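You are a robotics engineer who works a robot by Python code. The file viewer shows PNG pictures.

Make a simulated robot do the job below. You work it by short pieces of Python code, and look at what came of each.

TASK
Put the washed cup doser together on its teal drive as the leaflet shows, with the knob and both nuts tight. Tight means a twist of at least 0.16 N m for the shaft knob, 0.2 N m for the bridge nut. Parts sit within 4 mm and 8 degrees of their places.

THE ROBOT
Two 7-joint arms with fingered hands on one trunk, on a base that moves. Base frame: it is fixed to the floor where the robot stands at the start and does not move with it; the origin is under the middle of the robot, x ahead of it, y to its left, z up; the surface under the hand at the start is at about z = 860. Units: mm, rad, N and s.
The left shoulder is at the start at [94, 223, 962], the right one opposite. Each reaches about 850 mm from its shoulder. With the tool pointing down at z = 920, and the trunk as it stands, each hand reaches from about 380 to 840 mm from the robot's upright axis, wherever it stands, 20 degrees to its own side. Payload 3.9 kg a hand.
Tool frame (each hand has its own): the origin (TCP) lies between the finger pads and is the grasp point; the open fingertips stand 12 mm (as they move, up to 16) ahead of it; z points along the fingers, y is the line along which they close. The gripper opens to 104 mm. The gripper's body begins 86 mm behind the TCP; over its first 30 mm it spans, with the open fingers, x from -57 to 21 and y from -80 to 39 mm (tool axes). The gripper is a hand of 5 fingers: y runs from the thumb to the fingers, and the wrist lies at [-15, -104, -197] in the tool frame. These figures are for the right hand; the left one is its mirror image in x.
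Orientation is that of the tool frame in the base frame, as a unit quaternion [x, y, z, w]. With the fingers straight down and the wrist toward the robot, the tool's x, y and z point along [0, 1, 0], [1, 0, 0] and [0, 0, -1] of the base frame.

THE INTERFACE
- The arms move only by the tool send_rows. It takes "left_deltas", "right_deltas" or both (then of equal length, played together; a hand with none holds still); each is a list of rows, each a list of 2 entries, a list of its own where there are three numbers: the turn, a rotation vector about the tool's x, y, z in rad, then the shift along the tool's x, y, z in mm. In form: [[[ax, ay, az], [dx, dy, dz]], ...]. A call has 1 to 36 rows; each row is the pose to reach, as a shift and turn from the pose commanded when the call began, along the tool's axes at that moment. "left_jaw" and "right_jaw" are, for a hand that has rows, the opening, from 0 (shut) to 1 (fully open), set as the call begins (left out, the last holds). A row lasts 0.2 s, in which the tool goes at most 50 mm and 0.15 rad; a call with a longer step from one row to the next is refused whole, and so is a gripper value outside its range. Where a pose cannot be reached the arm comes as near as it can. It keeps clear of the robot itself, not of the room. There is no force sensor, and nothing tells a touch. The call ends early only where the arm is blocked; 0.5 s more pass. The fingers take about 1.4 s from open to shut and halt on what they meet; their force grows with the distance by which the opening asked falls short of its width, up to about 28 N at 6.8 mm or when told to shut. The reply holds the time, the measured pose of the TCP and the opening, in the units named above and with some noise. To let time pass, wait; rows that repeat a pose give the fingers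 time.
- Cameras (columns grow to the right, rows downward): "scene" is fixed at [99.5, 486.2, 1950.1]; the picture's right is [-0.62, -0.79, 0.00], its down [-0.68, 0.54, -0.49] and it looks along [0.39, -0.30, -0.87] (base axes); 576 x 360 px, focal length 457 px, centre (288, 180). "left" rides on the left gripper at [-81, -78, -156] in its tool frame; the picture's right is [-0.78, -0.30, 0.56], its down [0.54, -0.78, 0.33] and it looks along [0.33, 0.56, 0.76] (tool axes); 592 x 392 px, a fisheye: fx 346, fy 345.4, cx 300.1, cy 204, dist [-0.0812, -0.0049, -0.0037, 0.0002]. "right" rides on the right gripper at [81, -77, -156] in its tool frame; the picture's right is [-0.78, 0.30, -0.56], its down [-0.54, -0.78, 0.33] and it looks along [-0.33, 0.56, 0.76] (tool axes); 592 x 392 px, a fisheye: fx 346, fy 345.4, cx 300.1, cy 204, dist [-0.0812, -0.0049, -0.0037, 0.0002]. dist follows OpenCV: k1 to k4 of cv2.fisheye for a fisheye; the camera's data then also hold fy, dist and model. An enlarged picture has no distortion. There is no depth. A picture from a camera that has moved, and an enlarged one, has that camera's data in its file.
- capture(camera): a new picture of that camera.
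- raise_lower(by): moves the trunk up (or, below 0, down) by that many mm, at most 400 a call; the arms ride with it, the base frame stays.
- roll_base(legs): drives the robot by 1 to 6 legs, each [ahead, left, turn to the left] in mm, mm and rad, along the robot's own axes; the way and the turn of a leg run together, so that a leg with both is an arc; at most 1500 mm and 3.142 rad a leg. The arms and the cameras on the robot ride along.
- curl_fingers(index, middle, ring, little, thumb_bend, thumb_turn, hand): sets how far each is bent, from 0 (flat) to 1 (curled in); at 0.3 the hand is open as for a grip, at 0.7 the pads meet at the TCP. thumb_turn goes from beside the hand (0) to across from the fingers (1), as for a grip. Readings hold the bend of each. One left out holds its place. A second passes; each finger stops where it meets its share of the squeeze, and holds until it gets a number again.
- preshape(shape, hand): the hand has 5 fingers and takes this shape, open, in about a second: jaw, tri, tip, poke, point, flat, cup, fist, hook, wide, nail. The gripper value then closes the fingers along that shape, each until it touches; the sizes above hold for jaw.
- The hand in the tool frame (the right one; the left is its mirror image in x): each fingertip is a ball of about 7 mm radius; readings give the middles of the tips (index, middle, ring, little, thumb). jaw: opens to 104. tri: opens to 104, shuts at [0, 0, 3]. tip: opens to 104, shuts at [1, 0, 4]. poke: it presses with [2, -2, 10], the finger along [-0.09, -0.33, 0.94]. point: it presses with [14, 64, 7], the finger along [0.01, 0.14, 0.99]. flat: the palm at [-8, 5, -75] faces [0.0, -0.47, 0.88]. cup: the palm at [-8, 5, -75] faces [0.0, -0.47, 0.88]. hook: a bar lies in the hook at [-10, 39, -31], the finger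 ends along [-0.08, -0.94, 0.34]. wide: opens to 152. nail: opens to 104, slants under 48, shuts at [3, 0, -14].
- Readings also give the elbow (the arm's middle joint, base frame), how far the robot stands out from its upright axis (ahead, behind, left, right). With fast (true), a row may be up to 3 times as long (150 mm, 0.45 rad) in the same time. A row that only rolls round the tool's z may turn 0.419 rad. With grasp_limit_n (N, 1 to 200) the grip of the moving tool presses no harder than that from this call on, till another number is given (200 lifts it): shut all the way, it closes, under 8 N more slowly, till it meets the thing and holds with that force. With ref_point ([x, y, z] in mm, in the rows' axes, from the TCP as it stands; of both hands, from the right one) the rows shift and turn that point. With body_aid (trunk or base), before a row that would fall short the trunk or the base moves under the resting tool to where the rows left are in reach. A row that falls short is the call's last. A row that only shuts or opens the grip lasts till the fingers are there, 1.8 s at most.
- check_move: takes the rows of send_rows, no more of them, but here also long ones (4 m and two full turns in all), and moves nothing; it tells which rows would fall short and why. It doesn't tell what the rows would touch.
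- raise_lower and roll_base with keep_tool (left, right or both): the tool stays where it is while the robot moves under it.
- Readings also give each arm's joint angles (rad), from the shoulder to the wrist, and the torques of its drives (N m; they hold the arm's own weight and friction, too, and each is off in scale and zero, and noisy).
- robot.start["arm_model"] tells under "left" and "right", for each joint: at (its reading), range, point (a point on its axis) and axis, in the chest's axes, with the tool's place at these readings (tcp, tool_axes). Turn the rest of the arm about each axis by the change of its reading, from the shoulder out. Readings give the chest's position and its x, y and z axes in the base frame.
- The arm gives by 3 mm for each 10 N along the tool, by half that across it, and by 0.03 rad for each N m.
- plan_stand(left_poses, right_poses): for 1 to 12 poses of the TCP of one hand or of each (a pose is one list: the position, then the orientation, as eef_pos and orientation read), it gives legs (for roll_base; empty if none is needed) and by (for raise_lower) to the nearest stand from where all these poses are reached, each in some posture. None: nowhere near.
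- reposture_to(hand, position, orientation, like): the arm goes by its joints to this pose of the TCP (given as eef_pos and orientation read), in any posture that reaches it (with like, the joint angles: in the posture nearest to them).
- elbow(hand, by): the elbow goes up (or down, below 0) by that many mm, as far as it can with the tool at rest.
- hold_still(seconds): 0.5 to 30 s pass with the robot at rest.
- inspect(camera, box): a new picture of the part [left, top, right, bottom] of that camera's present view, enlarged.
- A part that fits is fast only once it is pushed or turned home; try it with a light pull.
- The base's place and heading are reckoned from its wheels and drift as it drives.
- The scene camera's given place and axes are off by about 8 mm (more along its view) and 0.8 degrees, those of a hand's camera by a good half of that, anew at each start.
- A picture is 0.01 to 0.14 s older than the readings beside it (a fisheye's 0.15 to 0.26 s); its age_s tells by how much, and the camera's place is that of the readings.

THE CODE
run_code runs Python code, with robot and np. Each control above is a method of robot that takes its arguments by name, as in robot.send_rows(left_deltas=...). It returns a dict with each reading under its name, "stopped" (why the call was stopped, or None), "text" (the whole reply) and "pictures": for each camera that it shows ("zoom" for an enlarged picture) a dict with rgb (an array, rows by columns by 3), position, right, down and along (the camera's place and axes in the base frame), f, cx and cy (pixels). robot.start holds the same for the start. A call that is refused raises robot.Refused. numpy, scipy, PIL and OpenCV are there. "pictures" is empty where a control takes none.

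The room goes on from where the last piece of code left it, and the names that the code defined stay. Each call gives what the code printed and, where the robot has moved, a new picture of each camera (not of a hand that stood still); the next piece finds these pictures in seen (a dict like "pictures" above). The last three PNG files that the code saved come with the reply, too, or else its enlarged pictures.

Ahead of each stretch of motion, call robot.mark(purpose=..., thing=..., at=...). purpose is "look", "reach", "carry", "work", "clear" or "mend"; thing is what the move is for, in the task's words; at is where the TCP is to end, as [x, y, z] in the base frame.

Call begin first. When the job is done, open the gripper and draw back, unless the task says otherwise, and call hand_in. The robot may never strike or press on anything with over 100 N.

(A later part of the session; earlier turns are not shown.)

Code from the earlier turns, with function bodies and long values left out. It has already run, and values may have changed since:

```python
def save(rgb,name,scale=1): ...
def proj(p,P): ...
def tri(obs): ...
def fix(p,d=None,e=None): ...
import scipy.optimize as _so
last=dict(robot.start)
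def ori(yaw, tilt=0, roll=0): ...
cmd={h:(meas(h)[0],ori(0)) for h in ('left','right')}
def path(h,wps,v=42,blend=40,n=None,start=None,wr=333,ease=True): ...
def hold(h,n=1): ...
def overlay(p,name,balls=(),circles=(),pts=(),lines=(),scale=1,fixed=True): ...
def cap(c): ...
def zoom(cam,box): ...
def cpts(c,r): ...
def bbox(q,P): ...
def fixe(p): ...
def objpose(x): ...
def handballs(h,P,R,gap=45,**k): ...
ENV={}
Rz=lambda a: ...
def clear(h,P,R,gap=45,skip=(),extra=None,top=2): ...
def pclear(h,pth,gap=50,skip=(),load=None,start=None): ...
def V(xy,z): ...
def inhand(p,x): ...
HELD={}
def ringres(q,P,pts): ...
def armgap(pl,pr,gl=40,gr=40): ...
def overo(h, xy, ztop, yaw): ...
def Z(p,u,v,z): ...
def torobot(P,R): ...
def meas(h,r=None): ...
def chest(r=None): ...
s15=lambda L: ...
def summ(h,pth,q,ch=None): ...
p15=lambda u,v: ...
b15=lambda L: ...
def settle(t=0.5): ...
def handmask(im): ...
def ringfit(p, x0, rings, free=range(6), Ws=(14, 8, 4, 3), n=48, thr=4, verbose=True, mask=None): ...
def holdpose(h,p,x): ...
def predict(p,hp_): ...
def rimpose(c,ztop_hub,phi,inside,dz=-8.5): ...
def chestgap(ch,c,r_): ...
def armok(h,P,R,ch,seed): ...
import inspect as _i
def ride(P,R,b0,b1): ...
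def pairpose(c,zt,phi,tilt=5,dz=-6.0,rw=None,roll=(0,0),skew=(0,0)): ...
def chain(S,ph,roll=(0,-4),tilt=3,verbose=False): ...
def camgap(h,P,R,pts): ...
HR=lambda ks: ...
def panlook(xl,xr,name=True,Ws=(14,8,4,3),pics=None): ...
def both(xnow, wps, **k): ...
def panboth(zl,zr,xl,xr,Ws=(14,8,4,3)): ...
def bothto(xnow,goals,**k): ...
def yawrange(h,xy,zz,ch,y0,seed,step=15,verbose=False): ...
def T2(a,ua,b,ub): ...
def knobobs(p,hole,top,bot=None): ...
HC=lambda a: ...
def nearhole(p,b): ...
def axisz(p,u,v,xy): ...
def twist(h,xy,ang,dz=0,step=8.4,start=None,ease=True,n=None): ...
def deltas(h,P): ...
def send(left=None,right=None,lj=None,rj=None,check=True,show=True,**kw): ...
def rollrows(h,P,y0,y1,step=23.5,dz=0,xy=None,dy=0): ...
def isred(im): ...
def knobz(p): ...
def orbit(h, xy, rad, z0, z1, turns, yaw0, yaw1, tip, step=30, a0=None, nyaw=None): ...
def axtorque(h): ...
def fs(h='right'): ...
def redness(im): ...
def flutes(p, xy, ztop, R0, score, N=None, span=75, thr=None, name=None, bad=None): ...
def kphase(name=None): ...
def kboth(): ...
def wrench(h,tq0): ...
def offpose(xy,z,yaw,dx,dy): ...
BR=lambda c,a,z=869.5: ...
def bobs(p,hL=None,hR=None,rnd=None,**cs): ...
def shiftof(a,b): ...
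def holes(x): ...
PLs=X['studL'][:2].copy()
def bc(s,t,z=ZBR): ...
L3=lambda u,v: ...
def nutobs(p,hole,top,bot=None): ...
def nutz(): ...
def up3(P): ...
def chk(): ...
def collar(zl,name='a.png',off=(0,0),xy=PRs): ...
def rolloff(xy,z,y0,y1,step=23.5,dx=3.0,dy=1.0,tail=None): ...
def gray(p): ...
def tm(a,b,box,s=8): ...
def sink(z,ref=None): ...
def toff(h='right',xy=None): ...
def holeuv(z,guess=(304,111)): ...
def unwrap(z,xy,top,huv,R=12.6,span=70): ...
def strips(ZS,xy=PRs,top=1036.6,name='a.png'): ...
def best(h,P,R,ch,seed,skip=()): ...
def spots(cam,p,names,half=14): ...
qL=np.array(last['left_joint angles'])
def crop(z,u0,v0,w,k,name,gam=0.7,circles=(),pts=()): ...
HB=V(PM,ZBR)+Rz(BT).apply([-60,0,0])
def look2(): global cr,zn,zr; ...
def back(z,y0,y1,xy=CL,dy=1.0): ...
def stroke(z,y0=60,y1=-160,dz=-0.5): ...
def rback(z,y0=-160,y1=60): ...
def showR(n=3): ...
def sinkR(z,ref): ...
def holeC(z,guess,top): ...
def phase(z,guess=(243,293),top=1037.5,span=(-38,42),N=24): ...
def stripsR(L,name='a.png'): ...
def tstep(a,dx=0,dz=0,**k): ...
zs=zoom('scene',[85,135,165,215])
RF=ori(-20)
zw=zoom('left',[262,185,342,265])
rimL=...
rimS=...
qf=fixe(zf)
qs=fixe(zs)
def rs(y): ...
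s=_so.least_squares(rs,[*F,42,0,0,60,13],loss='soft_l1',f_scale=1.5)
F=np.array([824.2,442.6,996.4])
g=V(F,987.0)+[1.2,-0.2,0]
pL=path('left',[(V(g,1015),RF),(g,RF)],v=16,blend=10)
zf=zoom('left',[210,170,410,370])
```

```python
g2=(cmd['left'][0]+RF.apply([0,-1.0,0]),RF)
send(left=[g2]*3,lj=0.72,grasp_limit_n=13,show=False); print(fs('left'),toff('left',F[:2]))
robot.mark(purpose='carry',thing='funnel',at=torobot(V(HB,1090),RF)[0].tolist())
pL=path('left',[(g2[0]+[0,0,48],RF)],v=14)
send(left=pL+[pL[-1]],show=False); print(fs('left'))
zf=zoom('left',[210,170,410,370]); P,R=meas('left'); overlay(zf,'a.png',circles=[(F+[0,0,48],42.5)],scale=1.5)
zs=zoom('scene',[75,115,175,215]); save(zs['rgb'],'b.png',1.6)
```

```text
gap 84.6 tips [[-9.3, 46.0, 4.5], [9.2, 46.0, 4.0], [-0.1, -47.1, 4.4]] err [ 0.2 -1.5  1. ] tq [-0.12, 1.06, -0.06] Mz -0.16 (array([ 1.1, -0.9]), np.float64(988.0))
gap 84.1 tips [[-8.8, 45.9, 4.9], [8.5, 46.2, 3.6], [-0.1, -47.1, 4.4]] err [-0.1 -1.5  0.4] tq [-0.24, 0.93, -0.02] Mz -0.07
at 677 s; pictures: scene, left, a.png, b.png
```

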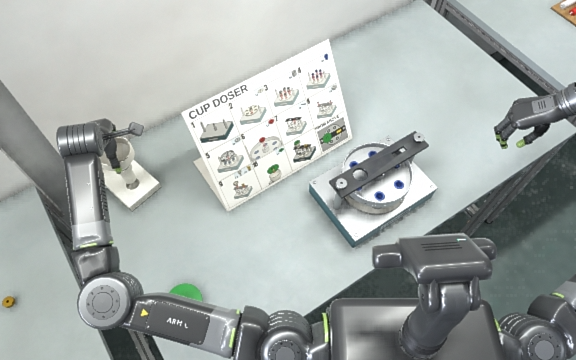

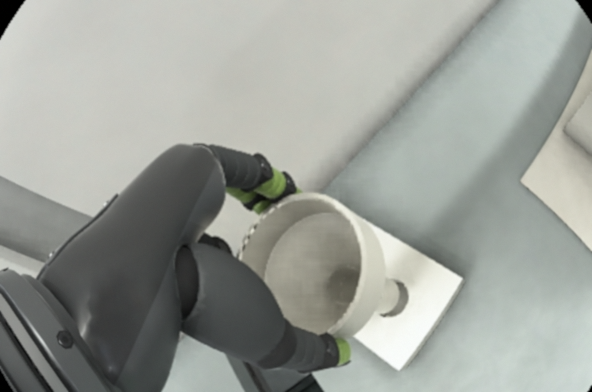

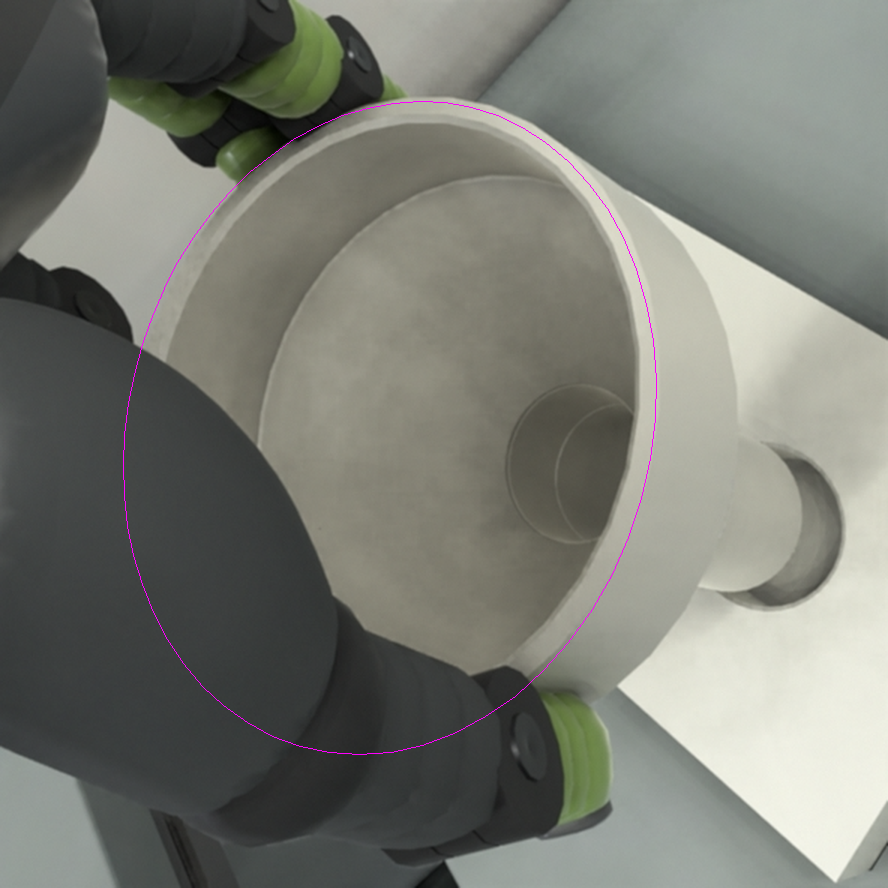

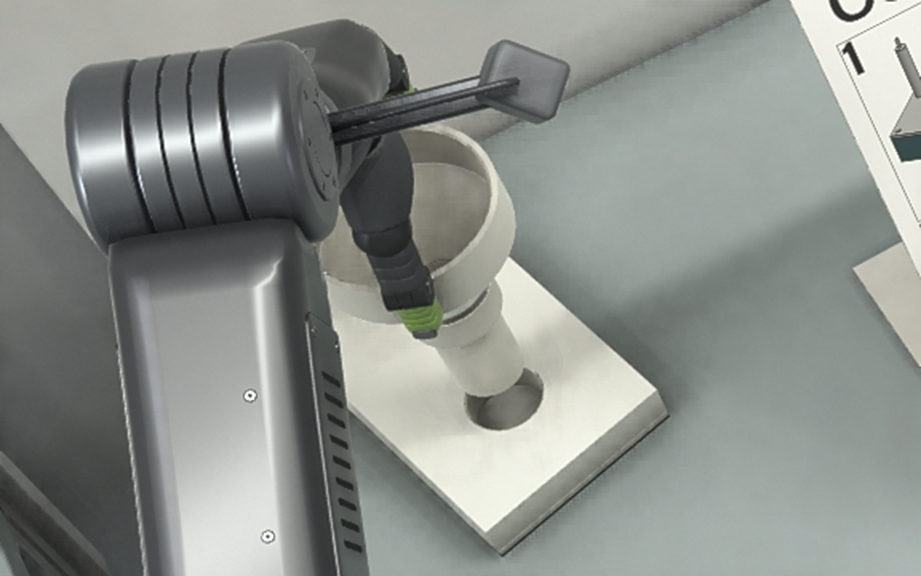

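```python
rimL=s15([(150,350),(200,235),(290,145),(400,98),(470,100),(560,150),(625,240),(655,350),(652,450),(610,590),(540,668)])
spL=s15([(801,510),(793,550),(770,578),(735,591),(795,480),(775,452)])
S6=lambda L:[(a/1.6,b/1.6) for a,b in L]
rimS=S6([(470,140),(492,175),(497,215),(480,255),(450,282),(360,285),(330,278)])
spS=S6([(524,370),(515,385),(498,394),(480,396),(466,390)])
colS=S6([(503,303),(495,325),(470,342),(445,348),(428,344)])
qf=fixe(zf); qs=fixe(zs)
def rs(y):
    R=objpose([*y[:3],y[3],y[4],0])[1]; f=lambda d,r:y[:3]+R.apply(cpts((0,0,-d),r))
    return np.r_[ringres(qf,f(0,42.3),rimL),ringres(qs,f(0,42.3)+[y[9],y[10],0],rimS)*0.7,bbox(qf,f(62.1,13.2))[[0,2,3]]-np.array(b15((506,384,543))),ringres(qf,f(y[5],y[6]),spL),ringres(qs,f(y[5],y[6])+[y[9],y[10],0],spS),ringres(qs,f(y[7],y[8])+[y[9],y[10],0],colS),y[9]*.5,y[10]*.5]
s=_so.least_squares(rs,[*(F+[0,0,48]),0,0,135,15.5,80,21,0,0],loss='soft_l1',f_scale=1.5); print(s.x.round(1),rs(s.x).round(0))
xf=np.r_[s.x[:5],0]; HELD['left']=inhand(zf,xf); print(HELD['left'])
```

```text
[ 824.7  442.  1043.5   -0.1    0.3  130.1   16.2   79.1   20.7   -2.6   -1.2] [-2.  0. -1.  2.  3. -1. -2. -1. -0.  5.  0. -1. -2.  0.  3.  4. -3. -2.  0.  0.  1. -0.  0.  0.  0.  0. -1. -1.  0. -0.  0. -1. -0.  0. -1.  0.  0. -1. -1.]
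(array([ 1.18,  0.63, -9.36]), array([ 0.01,  0.  , -1.  ]))
at 677 s; pictures: none, as the robot has not moved
```

```python
ENV.pop('funnel'); ENV.pop('funnelneck')
G=overo('left',HB[:2],1160,-45); G=(G[0]+[1.8,0,0],G[1])
ld=np.array([[42*np.cos(a)*0.75,42*np.sin(a)*0.75,2,13] for a in np.linspace(0,6.28,12)]+[[0,0,z,21] for z in (30,50,65)]+[[0,0,z,16.5] for z in (85,104)])
pL=path('left',[(np.array([800,440,1075.]),ori(-21)),(np.array([620,370,1150.]),ori(-30)),(np.array([480,150,1180.]),ori(-41)),(G[0]+[0,0,24],G[1]),G],blend=[25,80,60,18],v=40)
pclear('left',pL,85,load=ld); print(summ('left',pL,last['left_joint angles'])); armgap(pL,[cmd['right']])
print(chestgap(chest(),*handballs('left',*G,85)))
send(left=pL+[pL[-1]]); print(fs('left'))
pl=cap('left'); pr=cap('right')
zf=zoom('left',[230,180,430,380]); overlay(zf,'a.png',circles=[(HB,18.3),(V(HB,1030),16.2),(V(HB,1160),42.3)],scale=1.5)
RH=[230,0,370,20]; zr=zoom('right',RH); overlay(zr,'b.png',circles=[(HB,18.3),(V(HB,1030),16.2),(V(PLs,1036.7),3.3)],scale=1.5)
```

```text
left 20 rows, clear [(8.5, 'bridge', 19), (19.6, 'nutLs', 16), (29.2, 'studL', 16), (36.3, 'rack', 0)]
(array([ 2.46,  0.49, -1.58,  1.79,  1.7 , -1.52,  1.2 ]), array([ 474.,  367., 1283.]), 0, (170, 'table', 0), np.float64(1.8))
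hands apart (285, 19) 20
114
clock 681.7 stopped None base [52.1, 244.3, -0.659] chest [58.1, 237.2, 1081.7]
left [ 421.2     9.88 1150.5 ] err [ 0.6  -2.02 -0.13] [ 0.1  -0.13  0.08] gap 84.2 q [ 2.51  0.49 -1.64  1.8   1.73 -1.48  1.2 ]
right [ 244.96 -295.88 1077.4 ] err [-1.84 -0.68  1.6 ] [ 0.36 -0.03  0.28] gap 20.5 q [ 2.1   0.99 -1.53  1.31  2.27 -1.64 -0.96]
gap 84.2 tips [[-8.8, 45.9, 4.9], [8.5, 46.2, 3.6], [-0.1, -47.1, 4.4]] err [ 0.6 -2.  -0.1] tq [-0.98, 0.36, -0.07] Mz -0.15
at 682 s; pictures: scene, left, a.png, b.png
```

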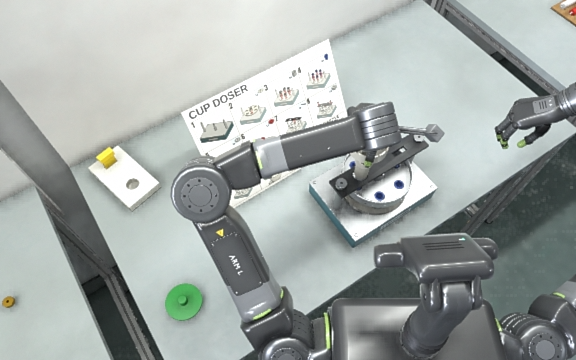

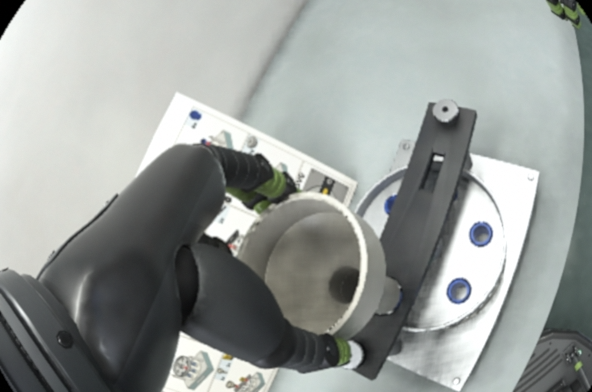

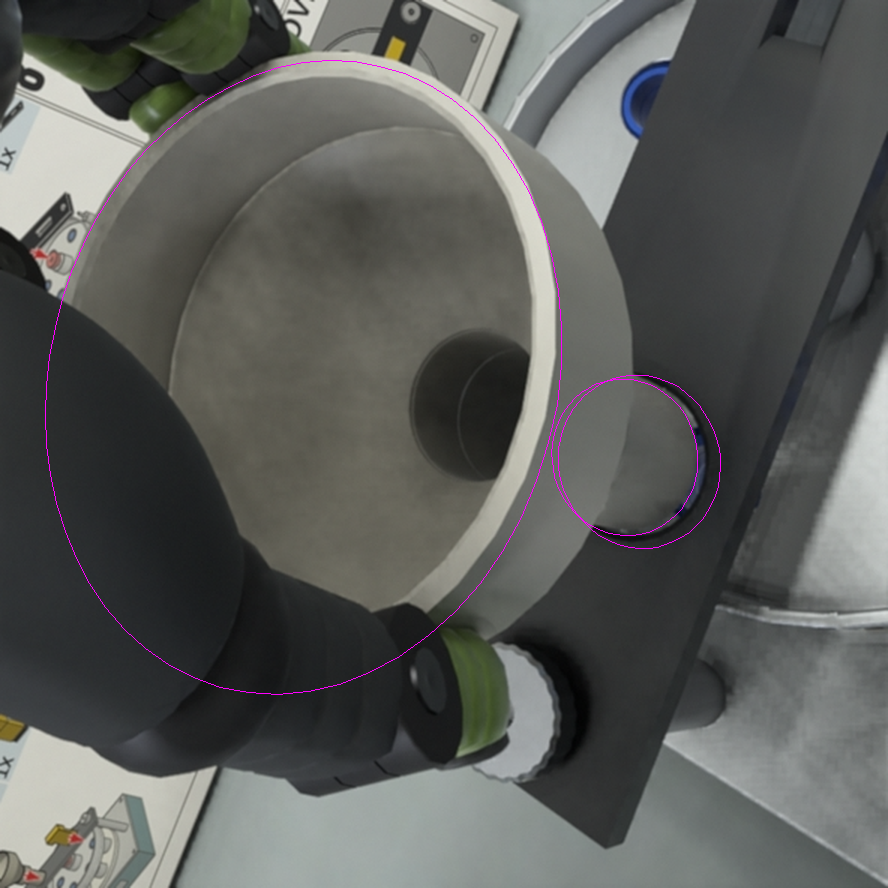

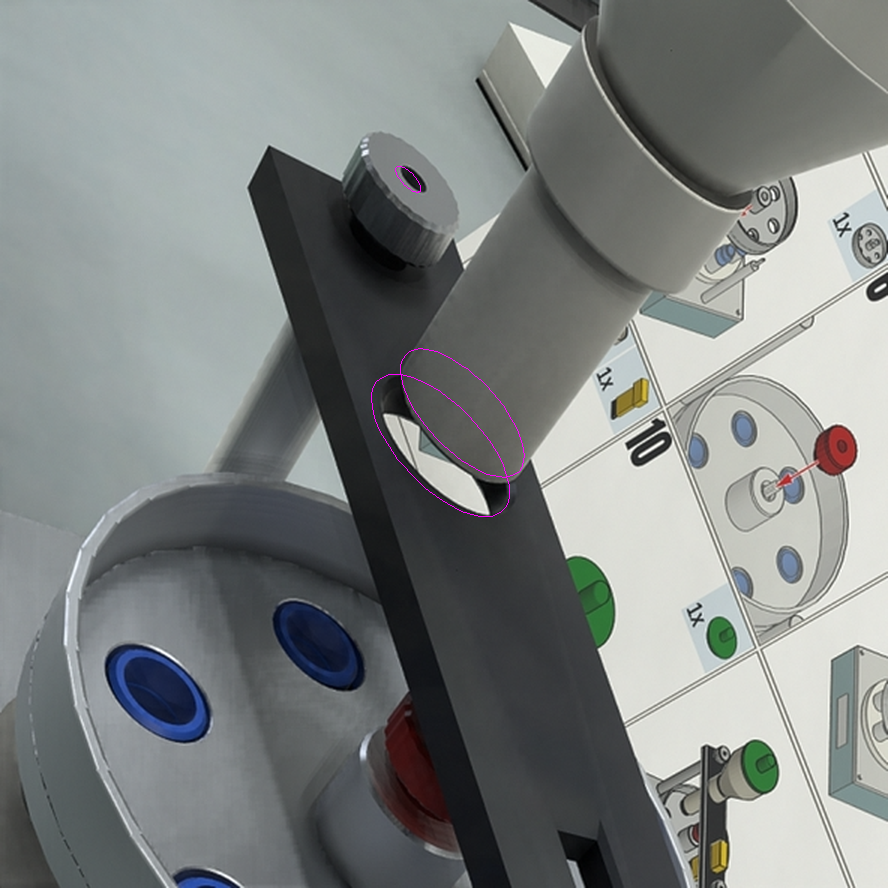

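```python
p0,R0=cmd['left']; m0=meas('left')[0]
pL=path('left',[(p0+[-0.2,0.6,-20],R0)],v=6)
send(left=pL,show=False); print(fs('left'),meas('left')[0]-m0)
zr=zoom('right',RH); overlay(zr,'b.png',circles=[(V(HB,1140-79),20.7)],scale=1.5)
zf=zoom('left',[230,180,430,380]); overlay(zf,'a.png',circles=[(V(HB,1140),42.3)],scale=1.0)
```

```text
gap 84.2 tips [[-8.8, 45.9, 4.9], [8.5, 46.2, 3.6], [-0.1, -47.1, 4.4]] err [-3.1 -1.3 -0.2] tq [-0.54, 0.35, 0.03] Mz -0.04 [ -3.89   1.32 -20.1 ]
at 683 s; pictures: scene, left, b.png, a.png
```

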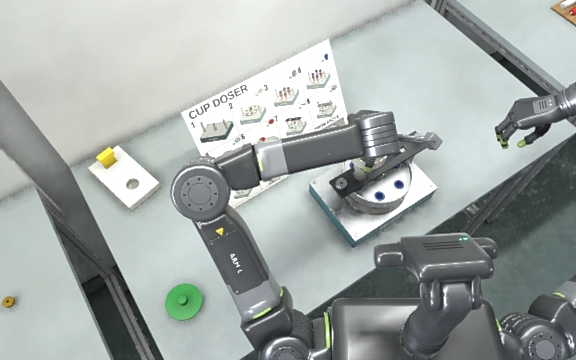

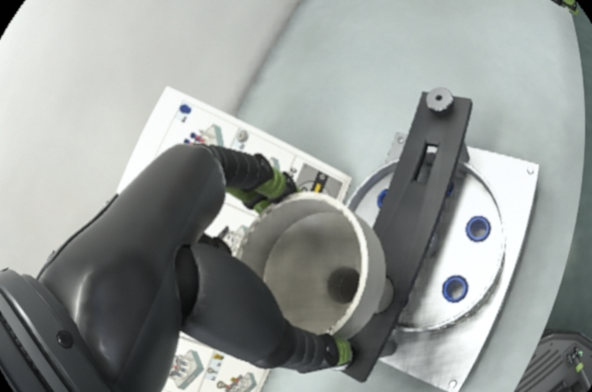

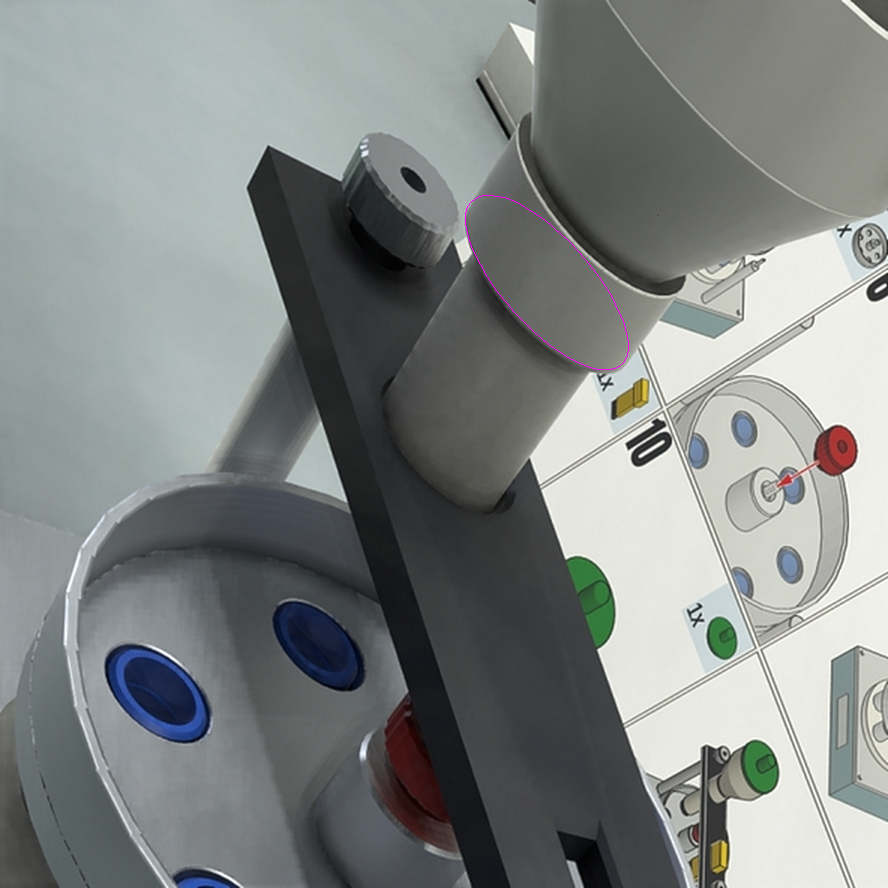

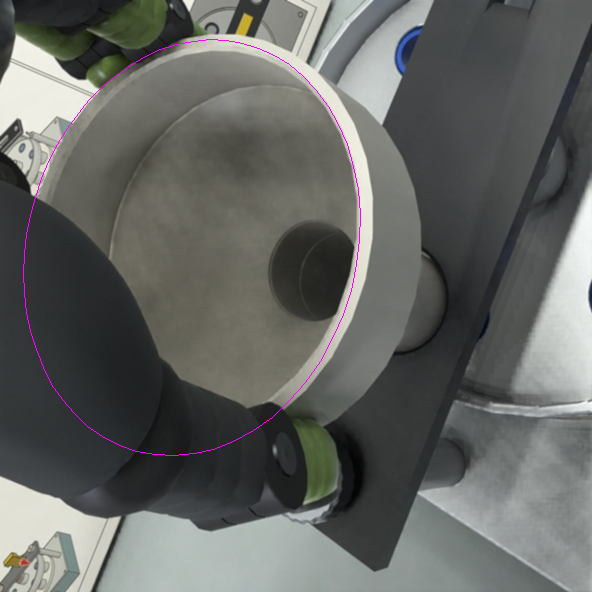

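```python
p0,R0=cmd['left']; m0=meas('left')[0]
pL=path('left',[(p0+[2.0,0.3,-20],R0),(p0+[2.2,0.5,-41],R0)],v=10,blend=8)
send(left=pL,show=False); print(fs('left'),meas('left')[0]-m0)
zr=zoom('right',RH); overlay(zr,'b.png',circles=[(V(HB,1021.6),20.7)],scale=1.5)
zf=zoom('left',[230,180,430,380]); overlay(zf,'a.png',circles=[(V(HB,1100.6),42.3)],scale=1.0)
```

```text
gap 84.3 tips [[-8.2, 46.4, 4.6], [8.5, 46.2, 3.6], [-0.1, -47.1, 4.4]] err [-1.8 -1.3  1.8] tq [0.16, 0.13, -0.07] Mz -0.1 [  3.5    0.48 -39.  ]
at 685 s; pictures: scene, left, b.png, a.png
```

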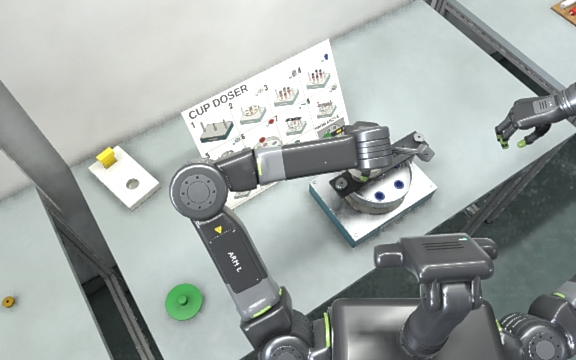

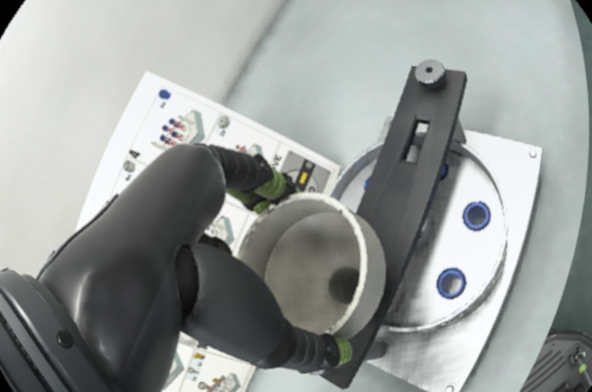

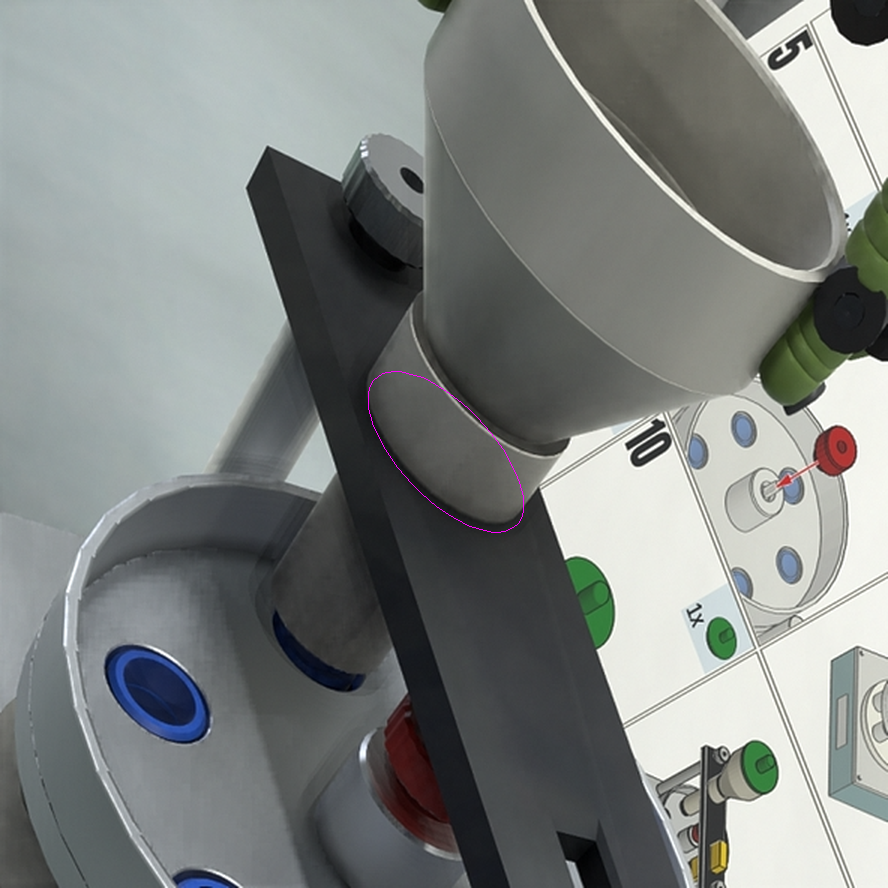

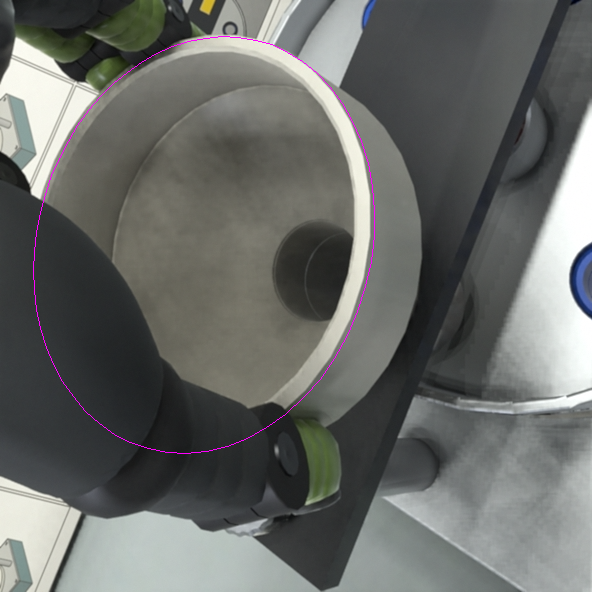

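```python
p0,R0=cmd['left']; m0=meas('left')[0]
send(left=[(p0+[0,0,-2],R0),(p0+[0,0,-3.5],R0)],show=False); print(fs('left'),meas('left')[0]-m0)
zr=zoom('right',RH); c_=crop(zr,160,180,300,3,'b.png',gam=0.6)
```

```text
gap 84.2 tips [[-8.2, 46.4, 4.6], [8.5, 46.2, 3.6], [-1.0, -46.8, 4.6]] err [-1.6 -1.3  4.9] tq [0.45, -0.43, -0.15] Mz -0.07 [ 0.2 -0.  -0.4]
at 686 s; pictures: scene, b.png
```

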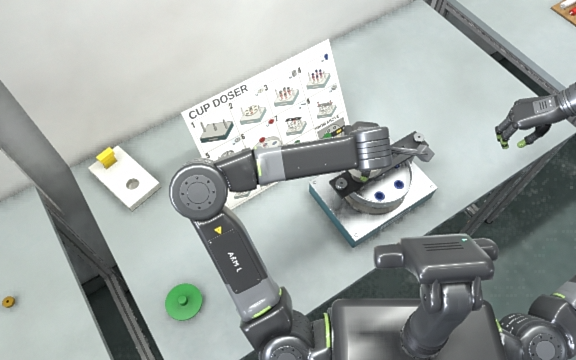

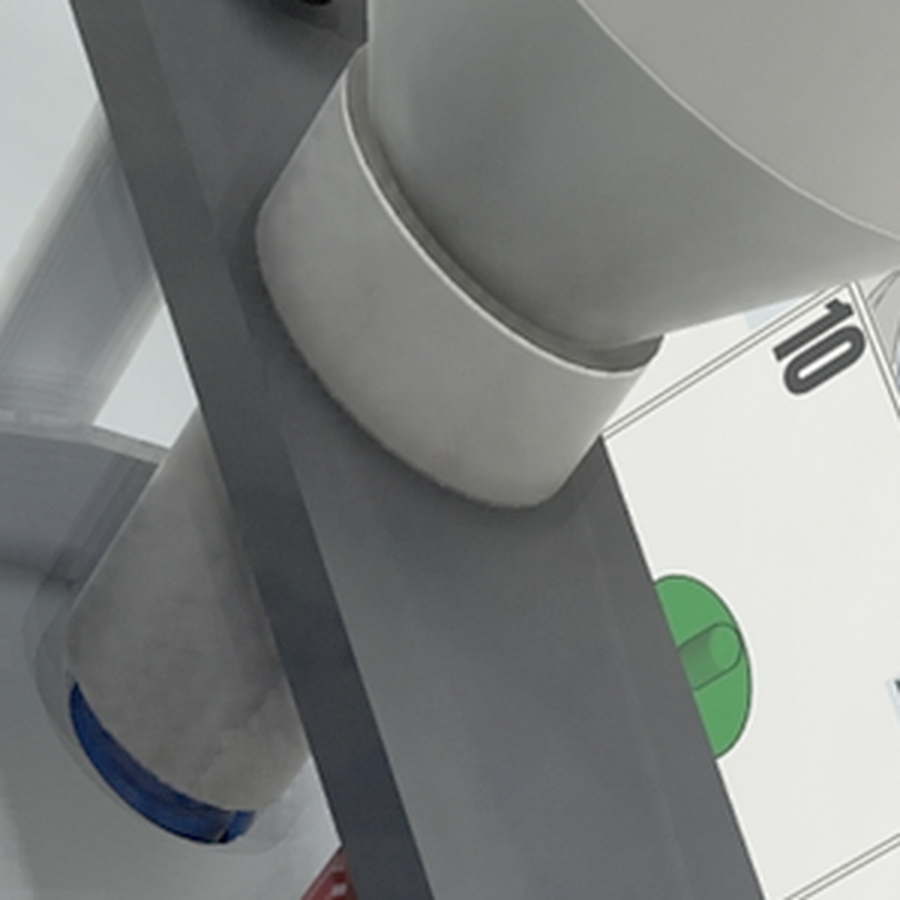

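```python
zs=zoom('scene',[85,135,135,185]); save(zs['rgb'],'a.png',1.5); print(zs['rgb'].shape); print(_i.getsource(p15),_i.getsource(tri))
```

```text
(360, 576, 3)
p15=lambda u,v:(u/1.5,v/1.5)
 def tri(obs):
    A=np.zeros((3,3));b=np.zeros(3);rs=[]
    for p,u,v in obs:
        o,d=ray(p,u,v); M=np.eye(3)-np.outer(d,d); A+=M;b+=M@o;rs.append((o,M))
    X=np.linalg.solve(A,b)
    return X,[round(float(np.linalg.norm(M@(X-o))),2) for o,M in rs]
at 686 s; pictures: a.png
```

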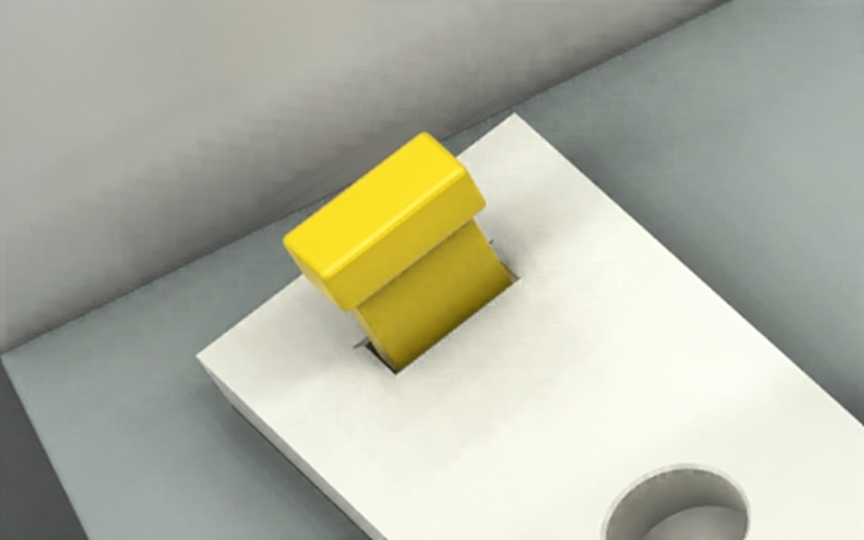

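```python
for n,a,b in [('FR',(424,130),(427,316)),('NR',(467,168),(537,388)),('FL',(282,240),(200,683)),('rackFR',(514,113),(640,140)),('rackFL',(196,356),(190,868))]:
    print(n,T2(zs,a,zw,b))
for z in (882,884):
    print([Z(zs,*p15(*a),z).round(1).tolist() for a in [(521,278),(396,375),(353,347),(494,240)]])
print([Z(zs,*p15(*a),940).round(1).tolist() for a in [(424,130),(467,168),(324,279),(282,240)]])
```

```text
FR (array([928.7, 438.7, 934.2]), [0.62, 0.62])
NR (array([912.5, 435.7, 933.9]), [0.86, 0.86])
FL (array([921.1, 481. , 934.2]), [0.88, 0.88])
rackFR (array([961.3, 415.4, 883.1]), [0.98, 0.98])
rackFL (array([943.3, 513.6, 884.3]), [1.08, 1.08])
[[914.1, 437.8, 882.0], [907.5, 476.3, 882.0], [921.7, 481.0, 882.0], [928.7, 437.8, 882.0]]
[[912.6, 437.8, 884.0], [906.0, 476.3, 884.0], [920.2, 481.0, 884.0], [927.2, 437.8, 884.0]]
[[923.1, 438.9, 940.0], [906.5, 435.9, 940.0], [898.8, 478.1, 940.0], [915.3, 481.0, 940.0]]
at 686 s; pictures: none, as the robot has not moved
```

```python
WC=np.array([916.8,458.4,934.1]); WY=10.2
for zz in (914,916,918,920): print(zz,proj(fixe(zs),np.array([912.5,435.7,zz]))*1.5)
ENV['wiper']=('box',V(WC,908),Rz(WY),np.array([8.5,21.5,26]))
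ENV['funnel']=('cyl',HB[:2],42.5,1050,1101); ENV['funnelneck']=('cyl',HB[:2],21,1021,1050)
RW=ori(WY); PW=V(WC,931.7)
print(best('left',PW,RW,chest(),qL), clear('left',PW,RW,36,skip=('wiper',),top=3))
p0,R0=cmd['left']; up=(p0+[0,0,42],R0)
p1=[(p0+[0,0,4],R0),(p0+[0,0,4.5],R0),(p0+[0,0,12],R0),(p0+[0,0,28],R0),(p0+[0,0,45],R0)]
pL=path('left',[(np.array([470,110,1150.]),ori(-42)),(np.array([640,380,1090.]),ori(-20)),(PW+[-50,-5,85],ori(5)),(PW+[0,0,32],RW)],blend=[30,90,40],v=46,start=p1[-1])
pclear('left',pL,60,start=p1[-1]); print(summ('left',pL,last['left_joint angles']))
print(robot.check_move(left_deltas=deltas('left',p1+pL+[(PW,RW)]))['text'])
```

```text
914 [490.54 209.52]
916 [487.94 205.14]
918 [485.34 200.75]
920 [482.72 196.35]
{'q': array([ 1.82,  1.13, -1.57,  0.76,  1.22, -1.11,  0.53]), 'arm': 122, 'chest': 309, 'cam': 108, 'el': array([ 518.,  522., 1097.]), 'q4': np.float64(0.76), 'q2': np.float64(1.13), 'q6': np.float64(-1.11)} [(22.0, 'wall'), (38.7, 'rack'), (59.7, 'table')]
left 19 rows, clear [(12.0, 'wall', 18), (20.0, 'funnel', 0), (31.4, 'wiper', 18), (70.7, 'rack', 18)]
(array([ 2.08,  1.09, -1.98,  0.72,  1.44, -1.07,  0.51]), array([ 516.,  515., 1133.]), 0, (122, 'wall', 18), np.float64(1.71))
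every row is in reach
left fingertips at the last pose, as now bent (base frame): [[969.0, 460.0, 927.0], [966.0, 477.0, 928.0], [914.0, 484.0, 998.0], [910.0, 495.0, 1003.0], [876.0, 450.0, 928.0]]
at 686 s; pictures: scene
```

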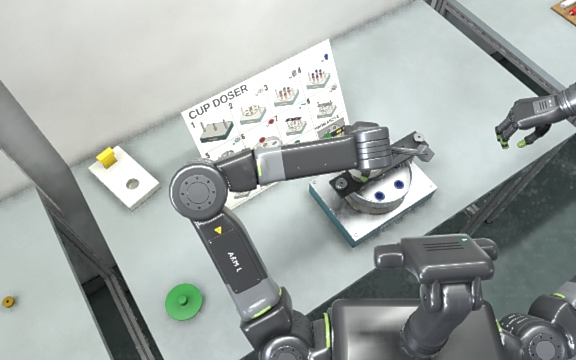

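```python
robot.mark(purpose='clear',thing='funnel',at=torobot(*p1[-1])[0].tolist())
send(left=p1,lj=1.0,show=False); print(fs('left'))
zr=zoom('right',RH); overlay(zr,'b.png',circles=[(V(HB,1100.6),42.3)],scale=1.2)
robot.mark(purpose='reach',thing='wiper',at=torobot(PW,RW)[0].tolist())
send(left=pL+[pL[-1]],lj=0.34)
pl=cap('left'); u,v=proj(fix(pl),V(WC,925)); zw=zoom('left',[u-65,v-65,u+65,v+65])
def wbox(C_,yaw,z,a=8.4,b=21.5): return [V(C_,z)+Rz(yaw).apply([s*a,t*b,0]) for s,t in ((1,1),(1,-1),(-1,-1),(-1,1),(1,1))]
overlay(zw,'a.png',lines=[wbox(WC,WY,934.1)],scale=1.5)
```

```text
gap 98.5 tips [[-8.1, 55.2, 4.5], [8.9, 58.9, 3.4], [-0.1, -58.6, 1.7]] err [-2.  -1.7 -0.6] tq [-0.92, 0.36, -0.08] Mz -0.17
clock 692.2 stopped None base [52.1, 244.3, -0.659] chest [57.9, 240.6, 1083.4]
left [916.88 455.75 964.6 ] err [ 0.08 -2.65  0.9 ] [ 0.15  0.18 -0.12] gap 35.2 q [ 2.06  1.1  -1.91  0.75  1.38 -1.11  0.53]
right [ 245.17 -295.38 1076.8 ] err [-1.63 -0.18  1.  ] [0.26 0.02 0.28] gap 20.5 q [ 2.09  0.99 -1.53  1.31  2.27 -1.63 -0.96]
at 692 s; pictures: scene, left, b.png, a.png
```

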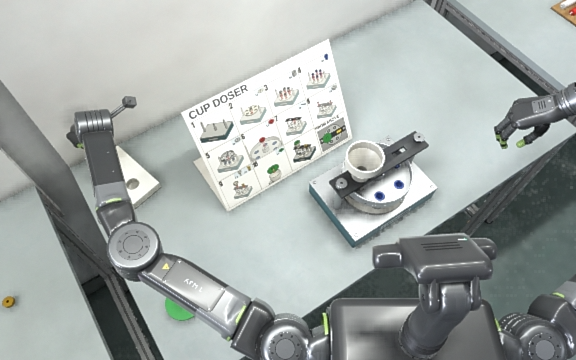

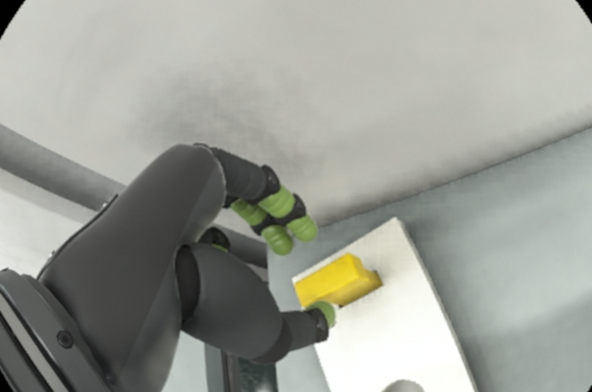

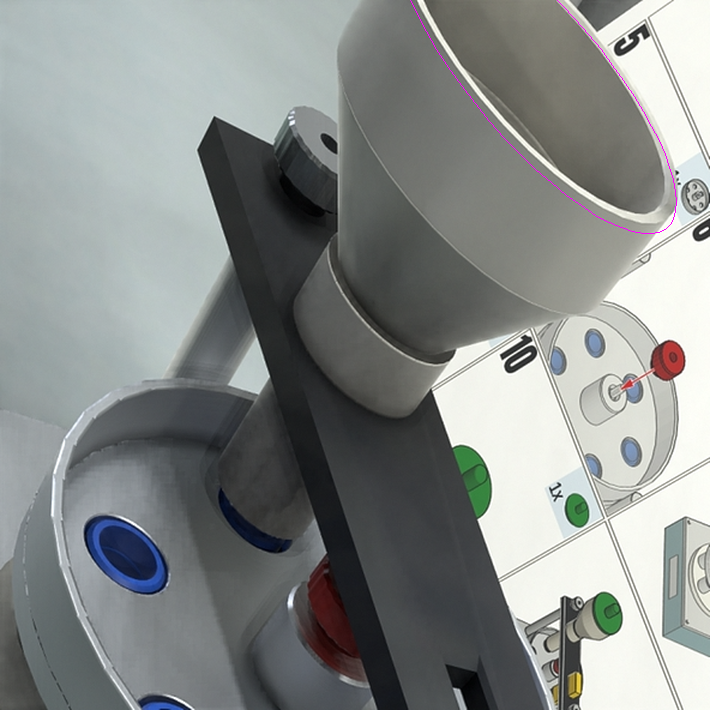

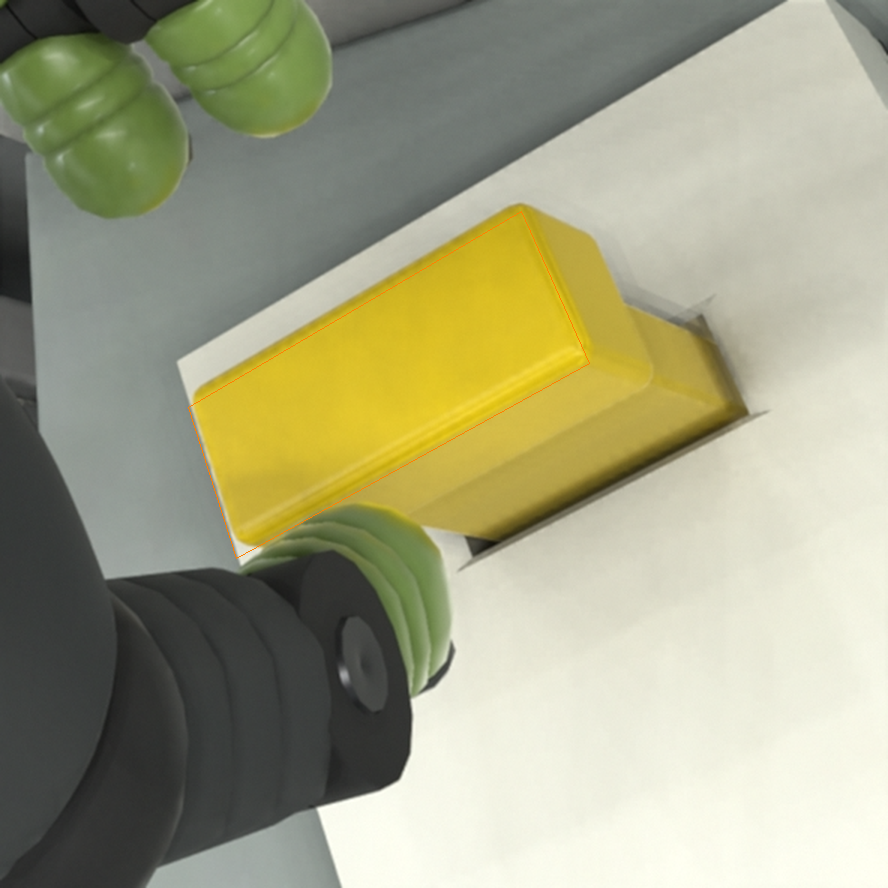

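```python
WC=np.array([918.0,458.3,934.1]); g=np.array([918.4,460.0,930.9])
pL=path('left',[(V(g,950),RW),(g,RW)],v=12,blend=8)
send(left=pL,show=False); print(fs('left'),toff('left',WC[:2]))
o,z_=toff('left',WC[:2])
if np.abs(o).max()<3.2 and 929.5<z_<933:
    send(left=hold('left',3),lj=0.08,grasp_limit_n=11,show=False); print(fs('left'),toff('left',WC[:2]))
LW=[240,205,370,335]; zw=zoom('left',LW); overlay(zw,'a.png',lines=[wbox(WC,WY,934.1)],scale=1.5)
```

```text
gap 35.2 tips [[-7.8, 24.2, 4.2], [8.7, 26.1, 3.3], [0.5, -25.3, 2.9]] err [ 1.  -0.5  1.4] tq [-0.56, 0.89, 0.02] Mz -0.04 (array([-1. , -1.6]), np.float64(932.3))
gap 15.2 tips [[-8.7, 13.4, 4.4], [8.9, 14.4, 2.4], [-0.1, -15.0, 2.0]] err [ 1.2 -0.6  1.8] tq [-0.44, 0.68, -0.05] Mz -0.11 (array([-0.8, -1.8]), np.float64(932.7))
at 695 s; pictures: scene, left, a.png
```

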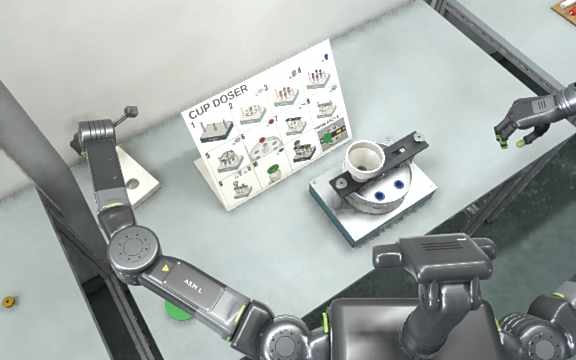

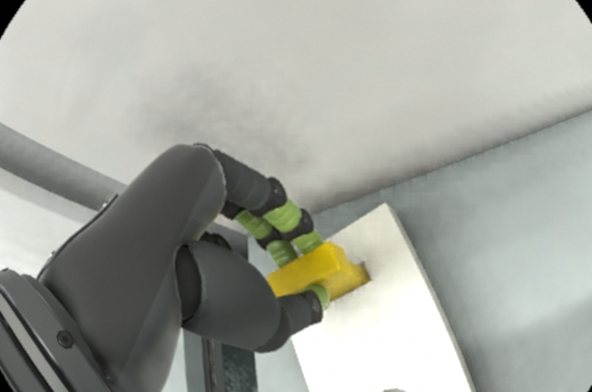

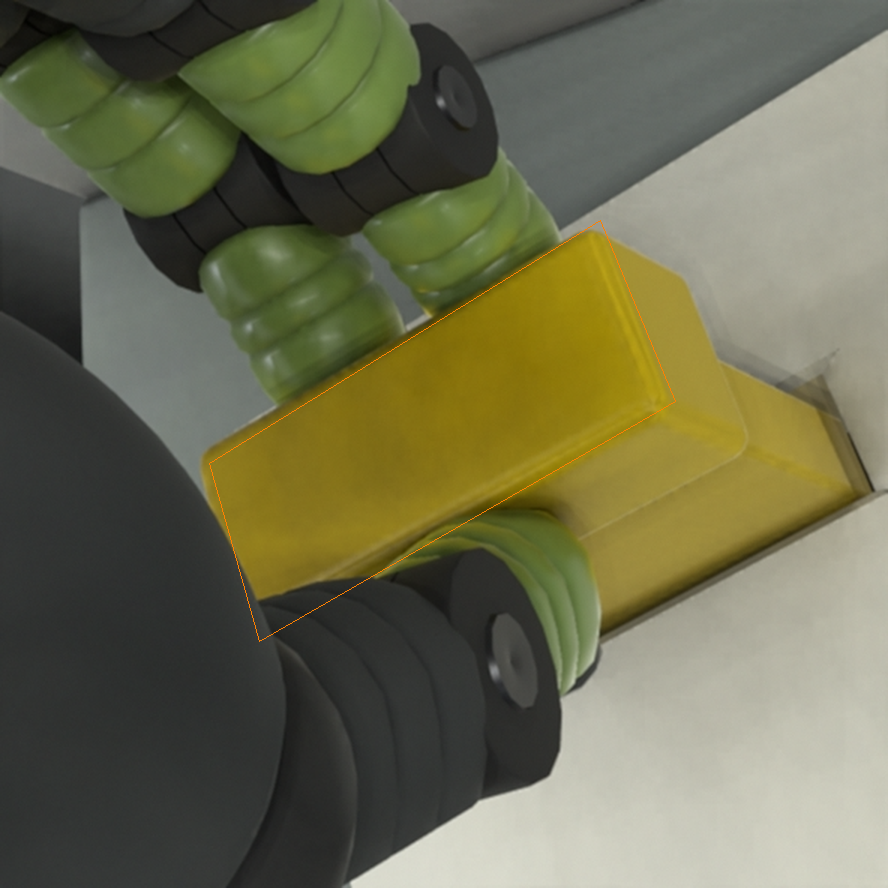

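```python
robot.mark(purpose='carry',thing='wiper',at=torobot(np.array([409.8,-107.3,1038]),ori(-5))[0].tolist())
p0,R0=cmd['left']
pL=path('left',[(p0+[-0.5,0,20],R0),(p0+[-2,0,48],R0)],v=12,blend=8)
send(left=pL+[pL[-1]],show=False); print(fs('left'))
zw=zoom('left',[240,205,400,365]); save(zw['rgb'],'a.png',1.5)
zs=zoom('scene',[70,110,150,190]); save(zs['rgb'],'b.png',1.5)
```

```text
gap 15.1 tips [[-8.7, 13.4, 4.4], [9.0, 12.9, 3.6], [-0.5, -15.5, 2.8]] err [ 0.1 -0.7  1.7] tq [-0.47, 0.95, -0.03] Mz -0.12
at 697 s; pictures: scene, left, a.png, b.png
```

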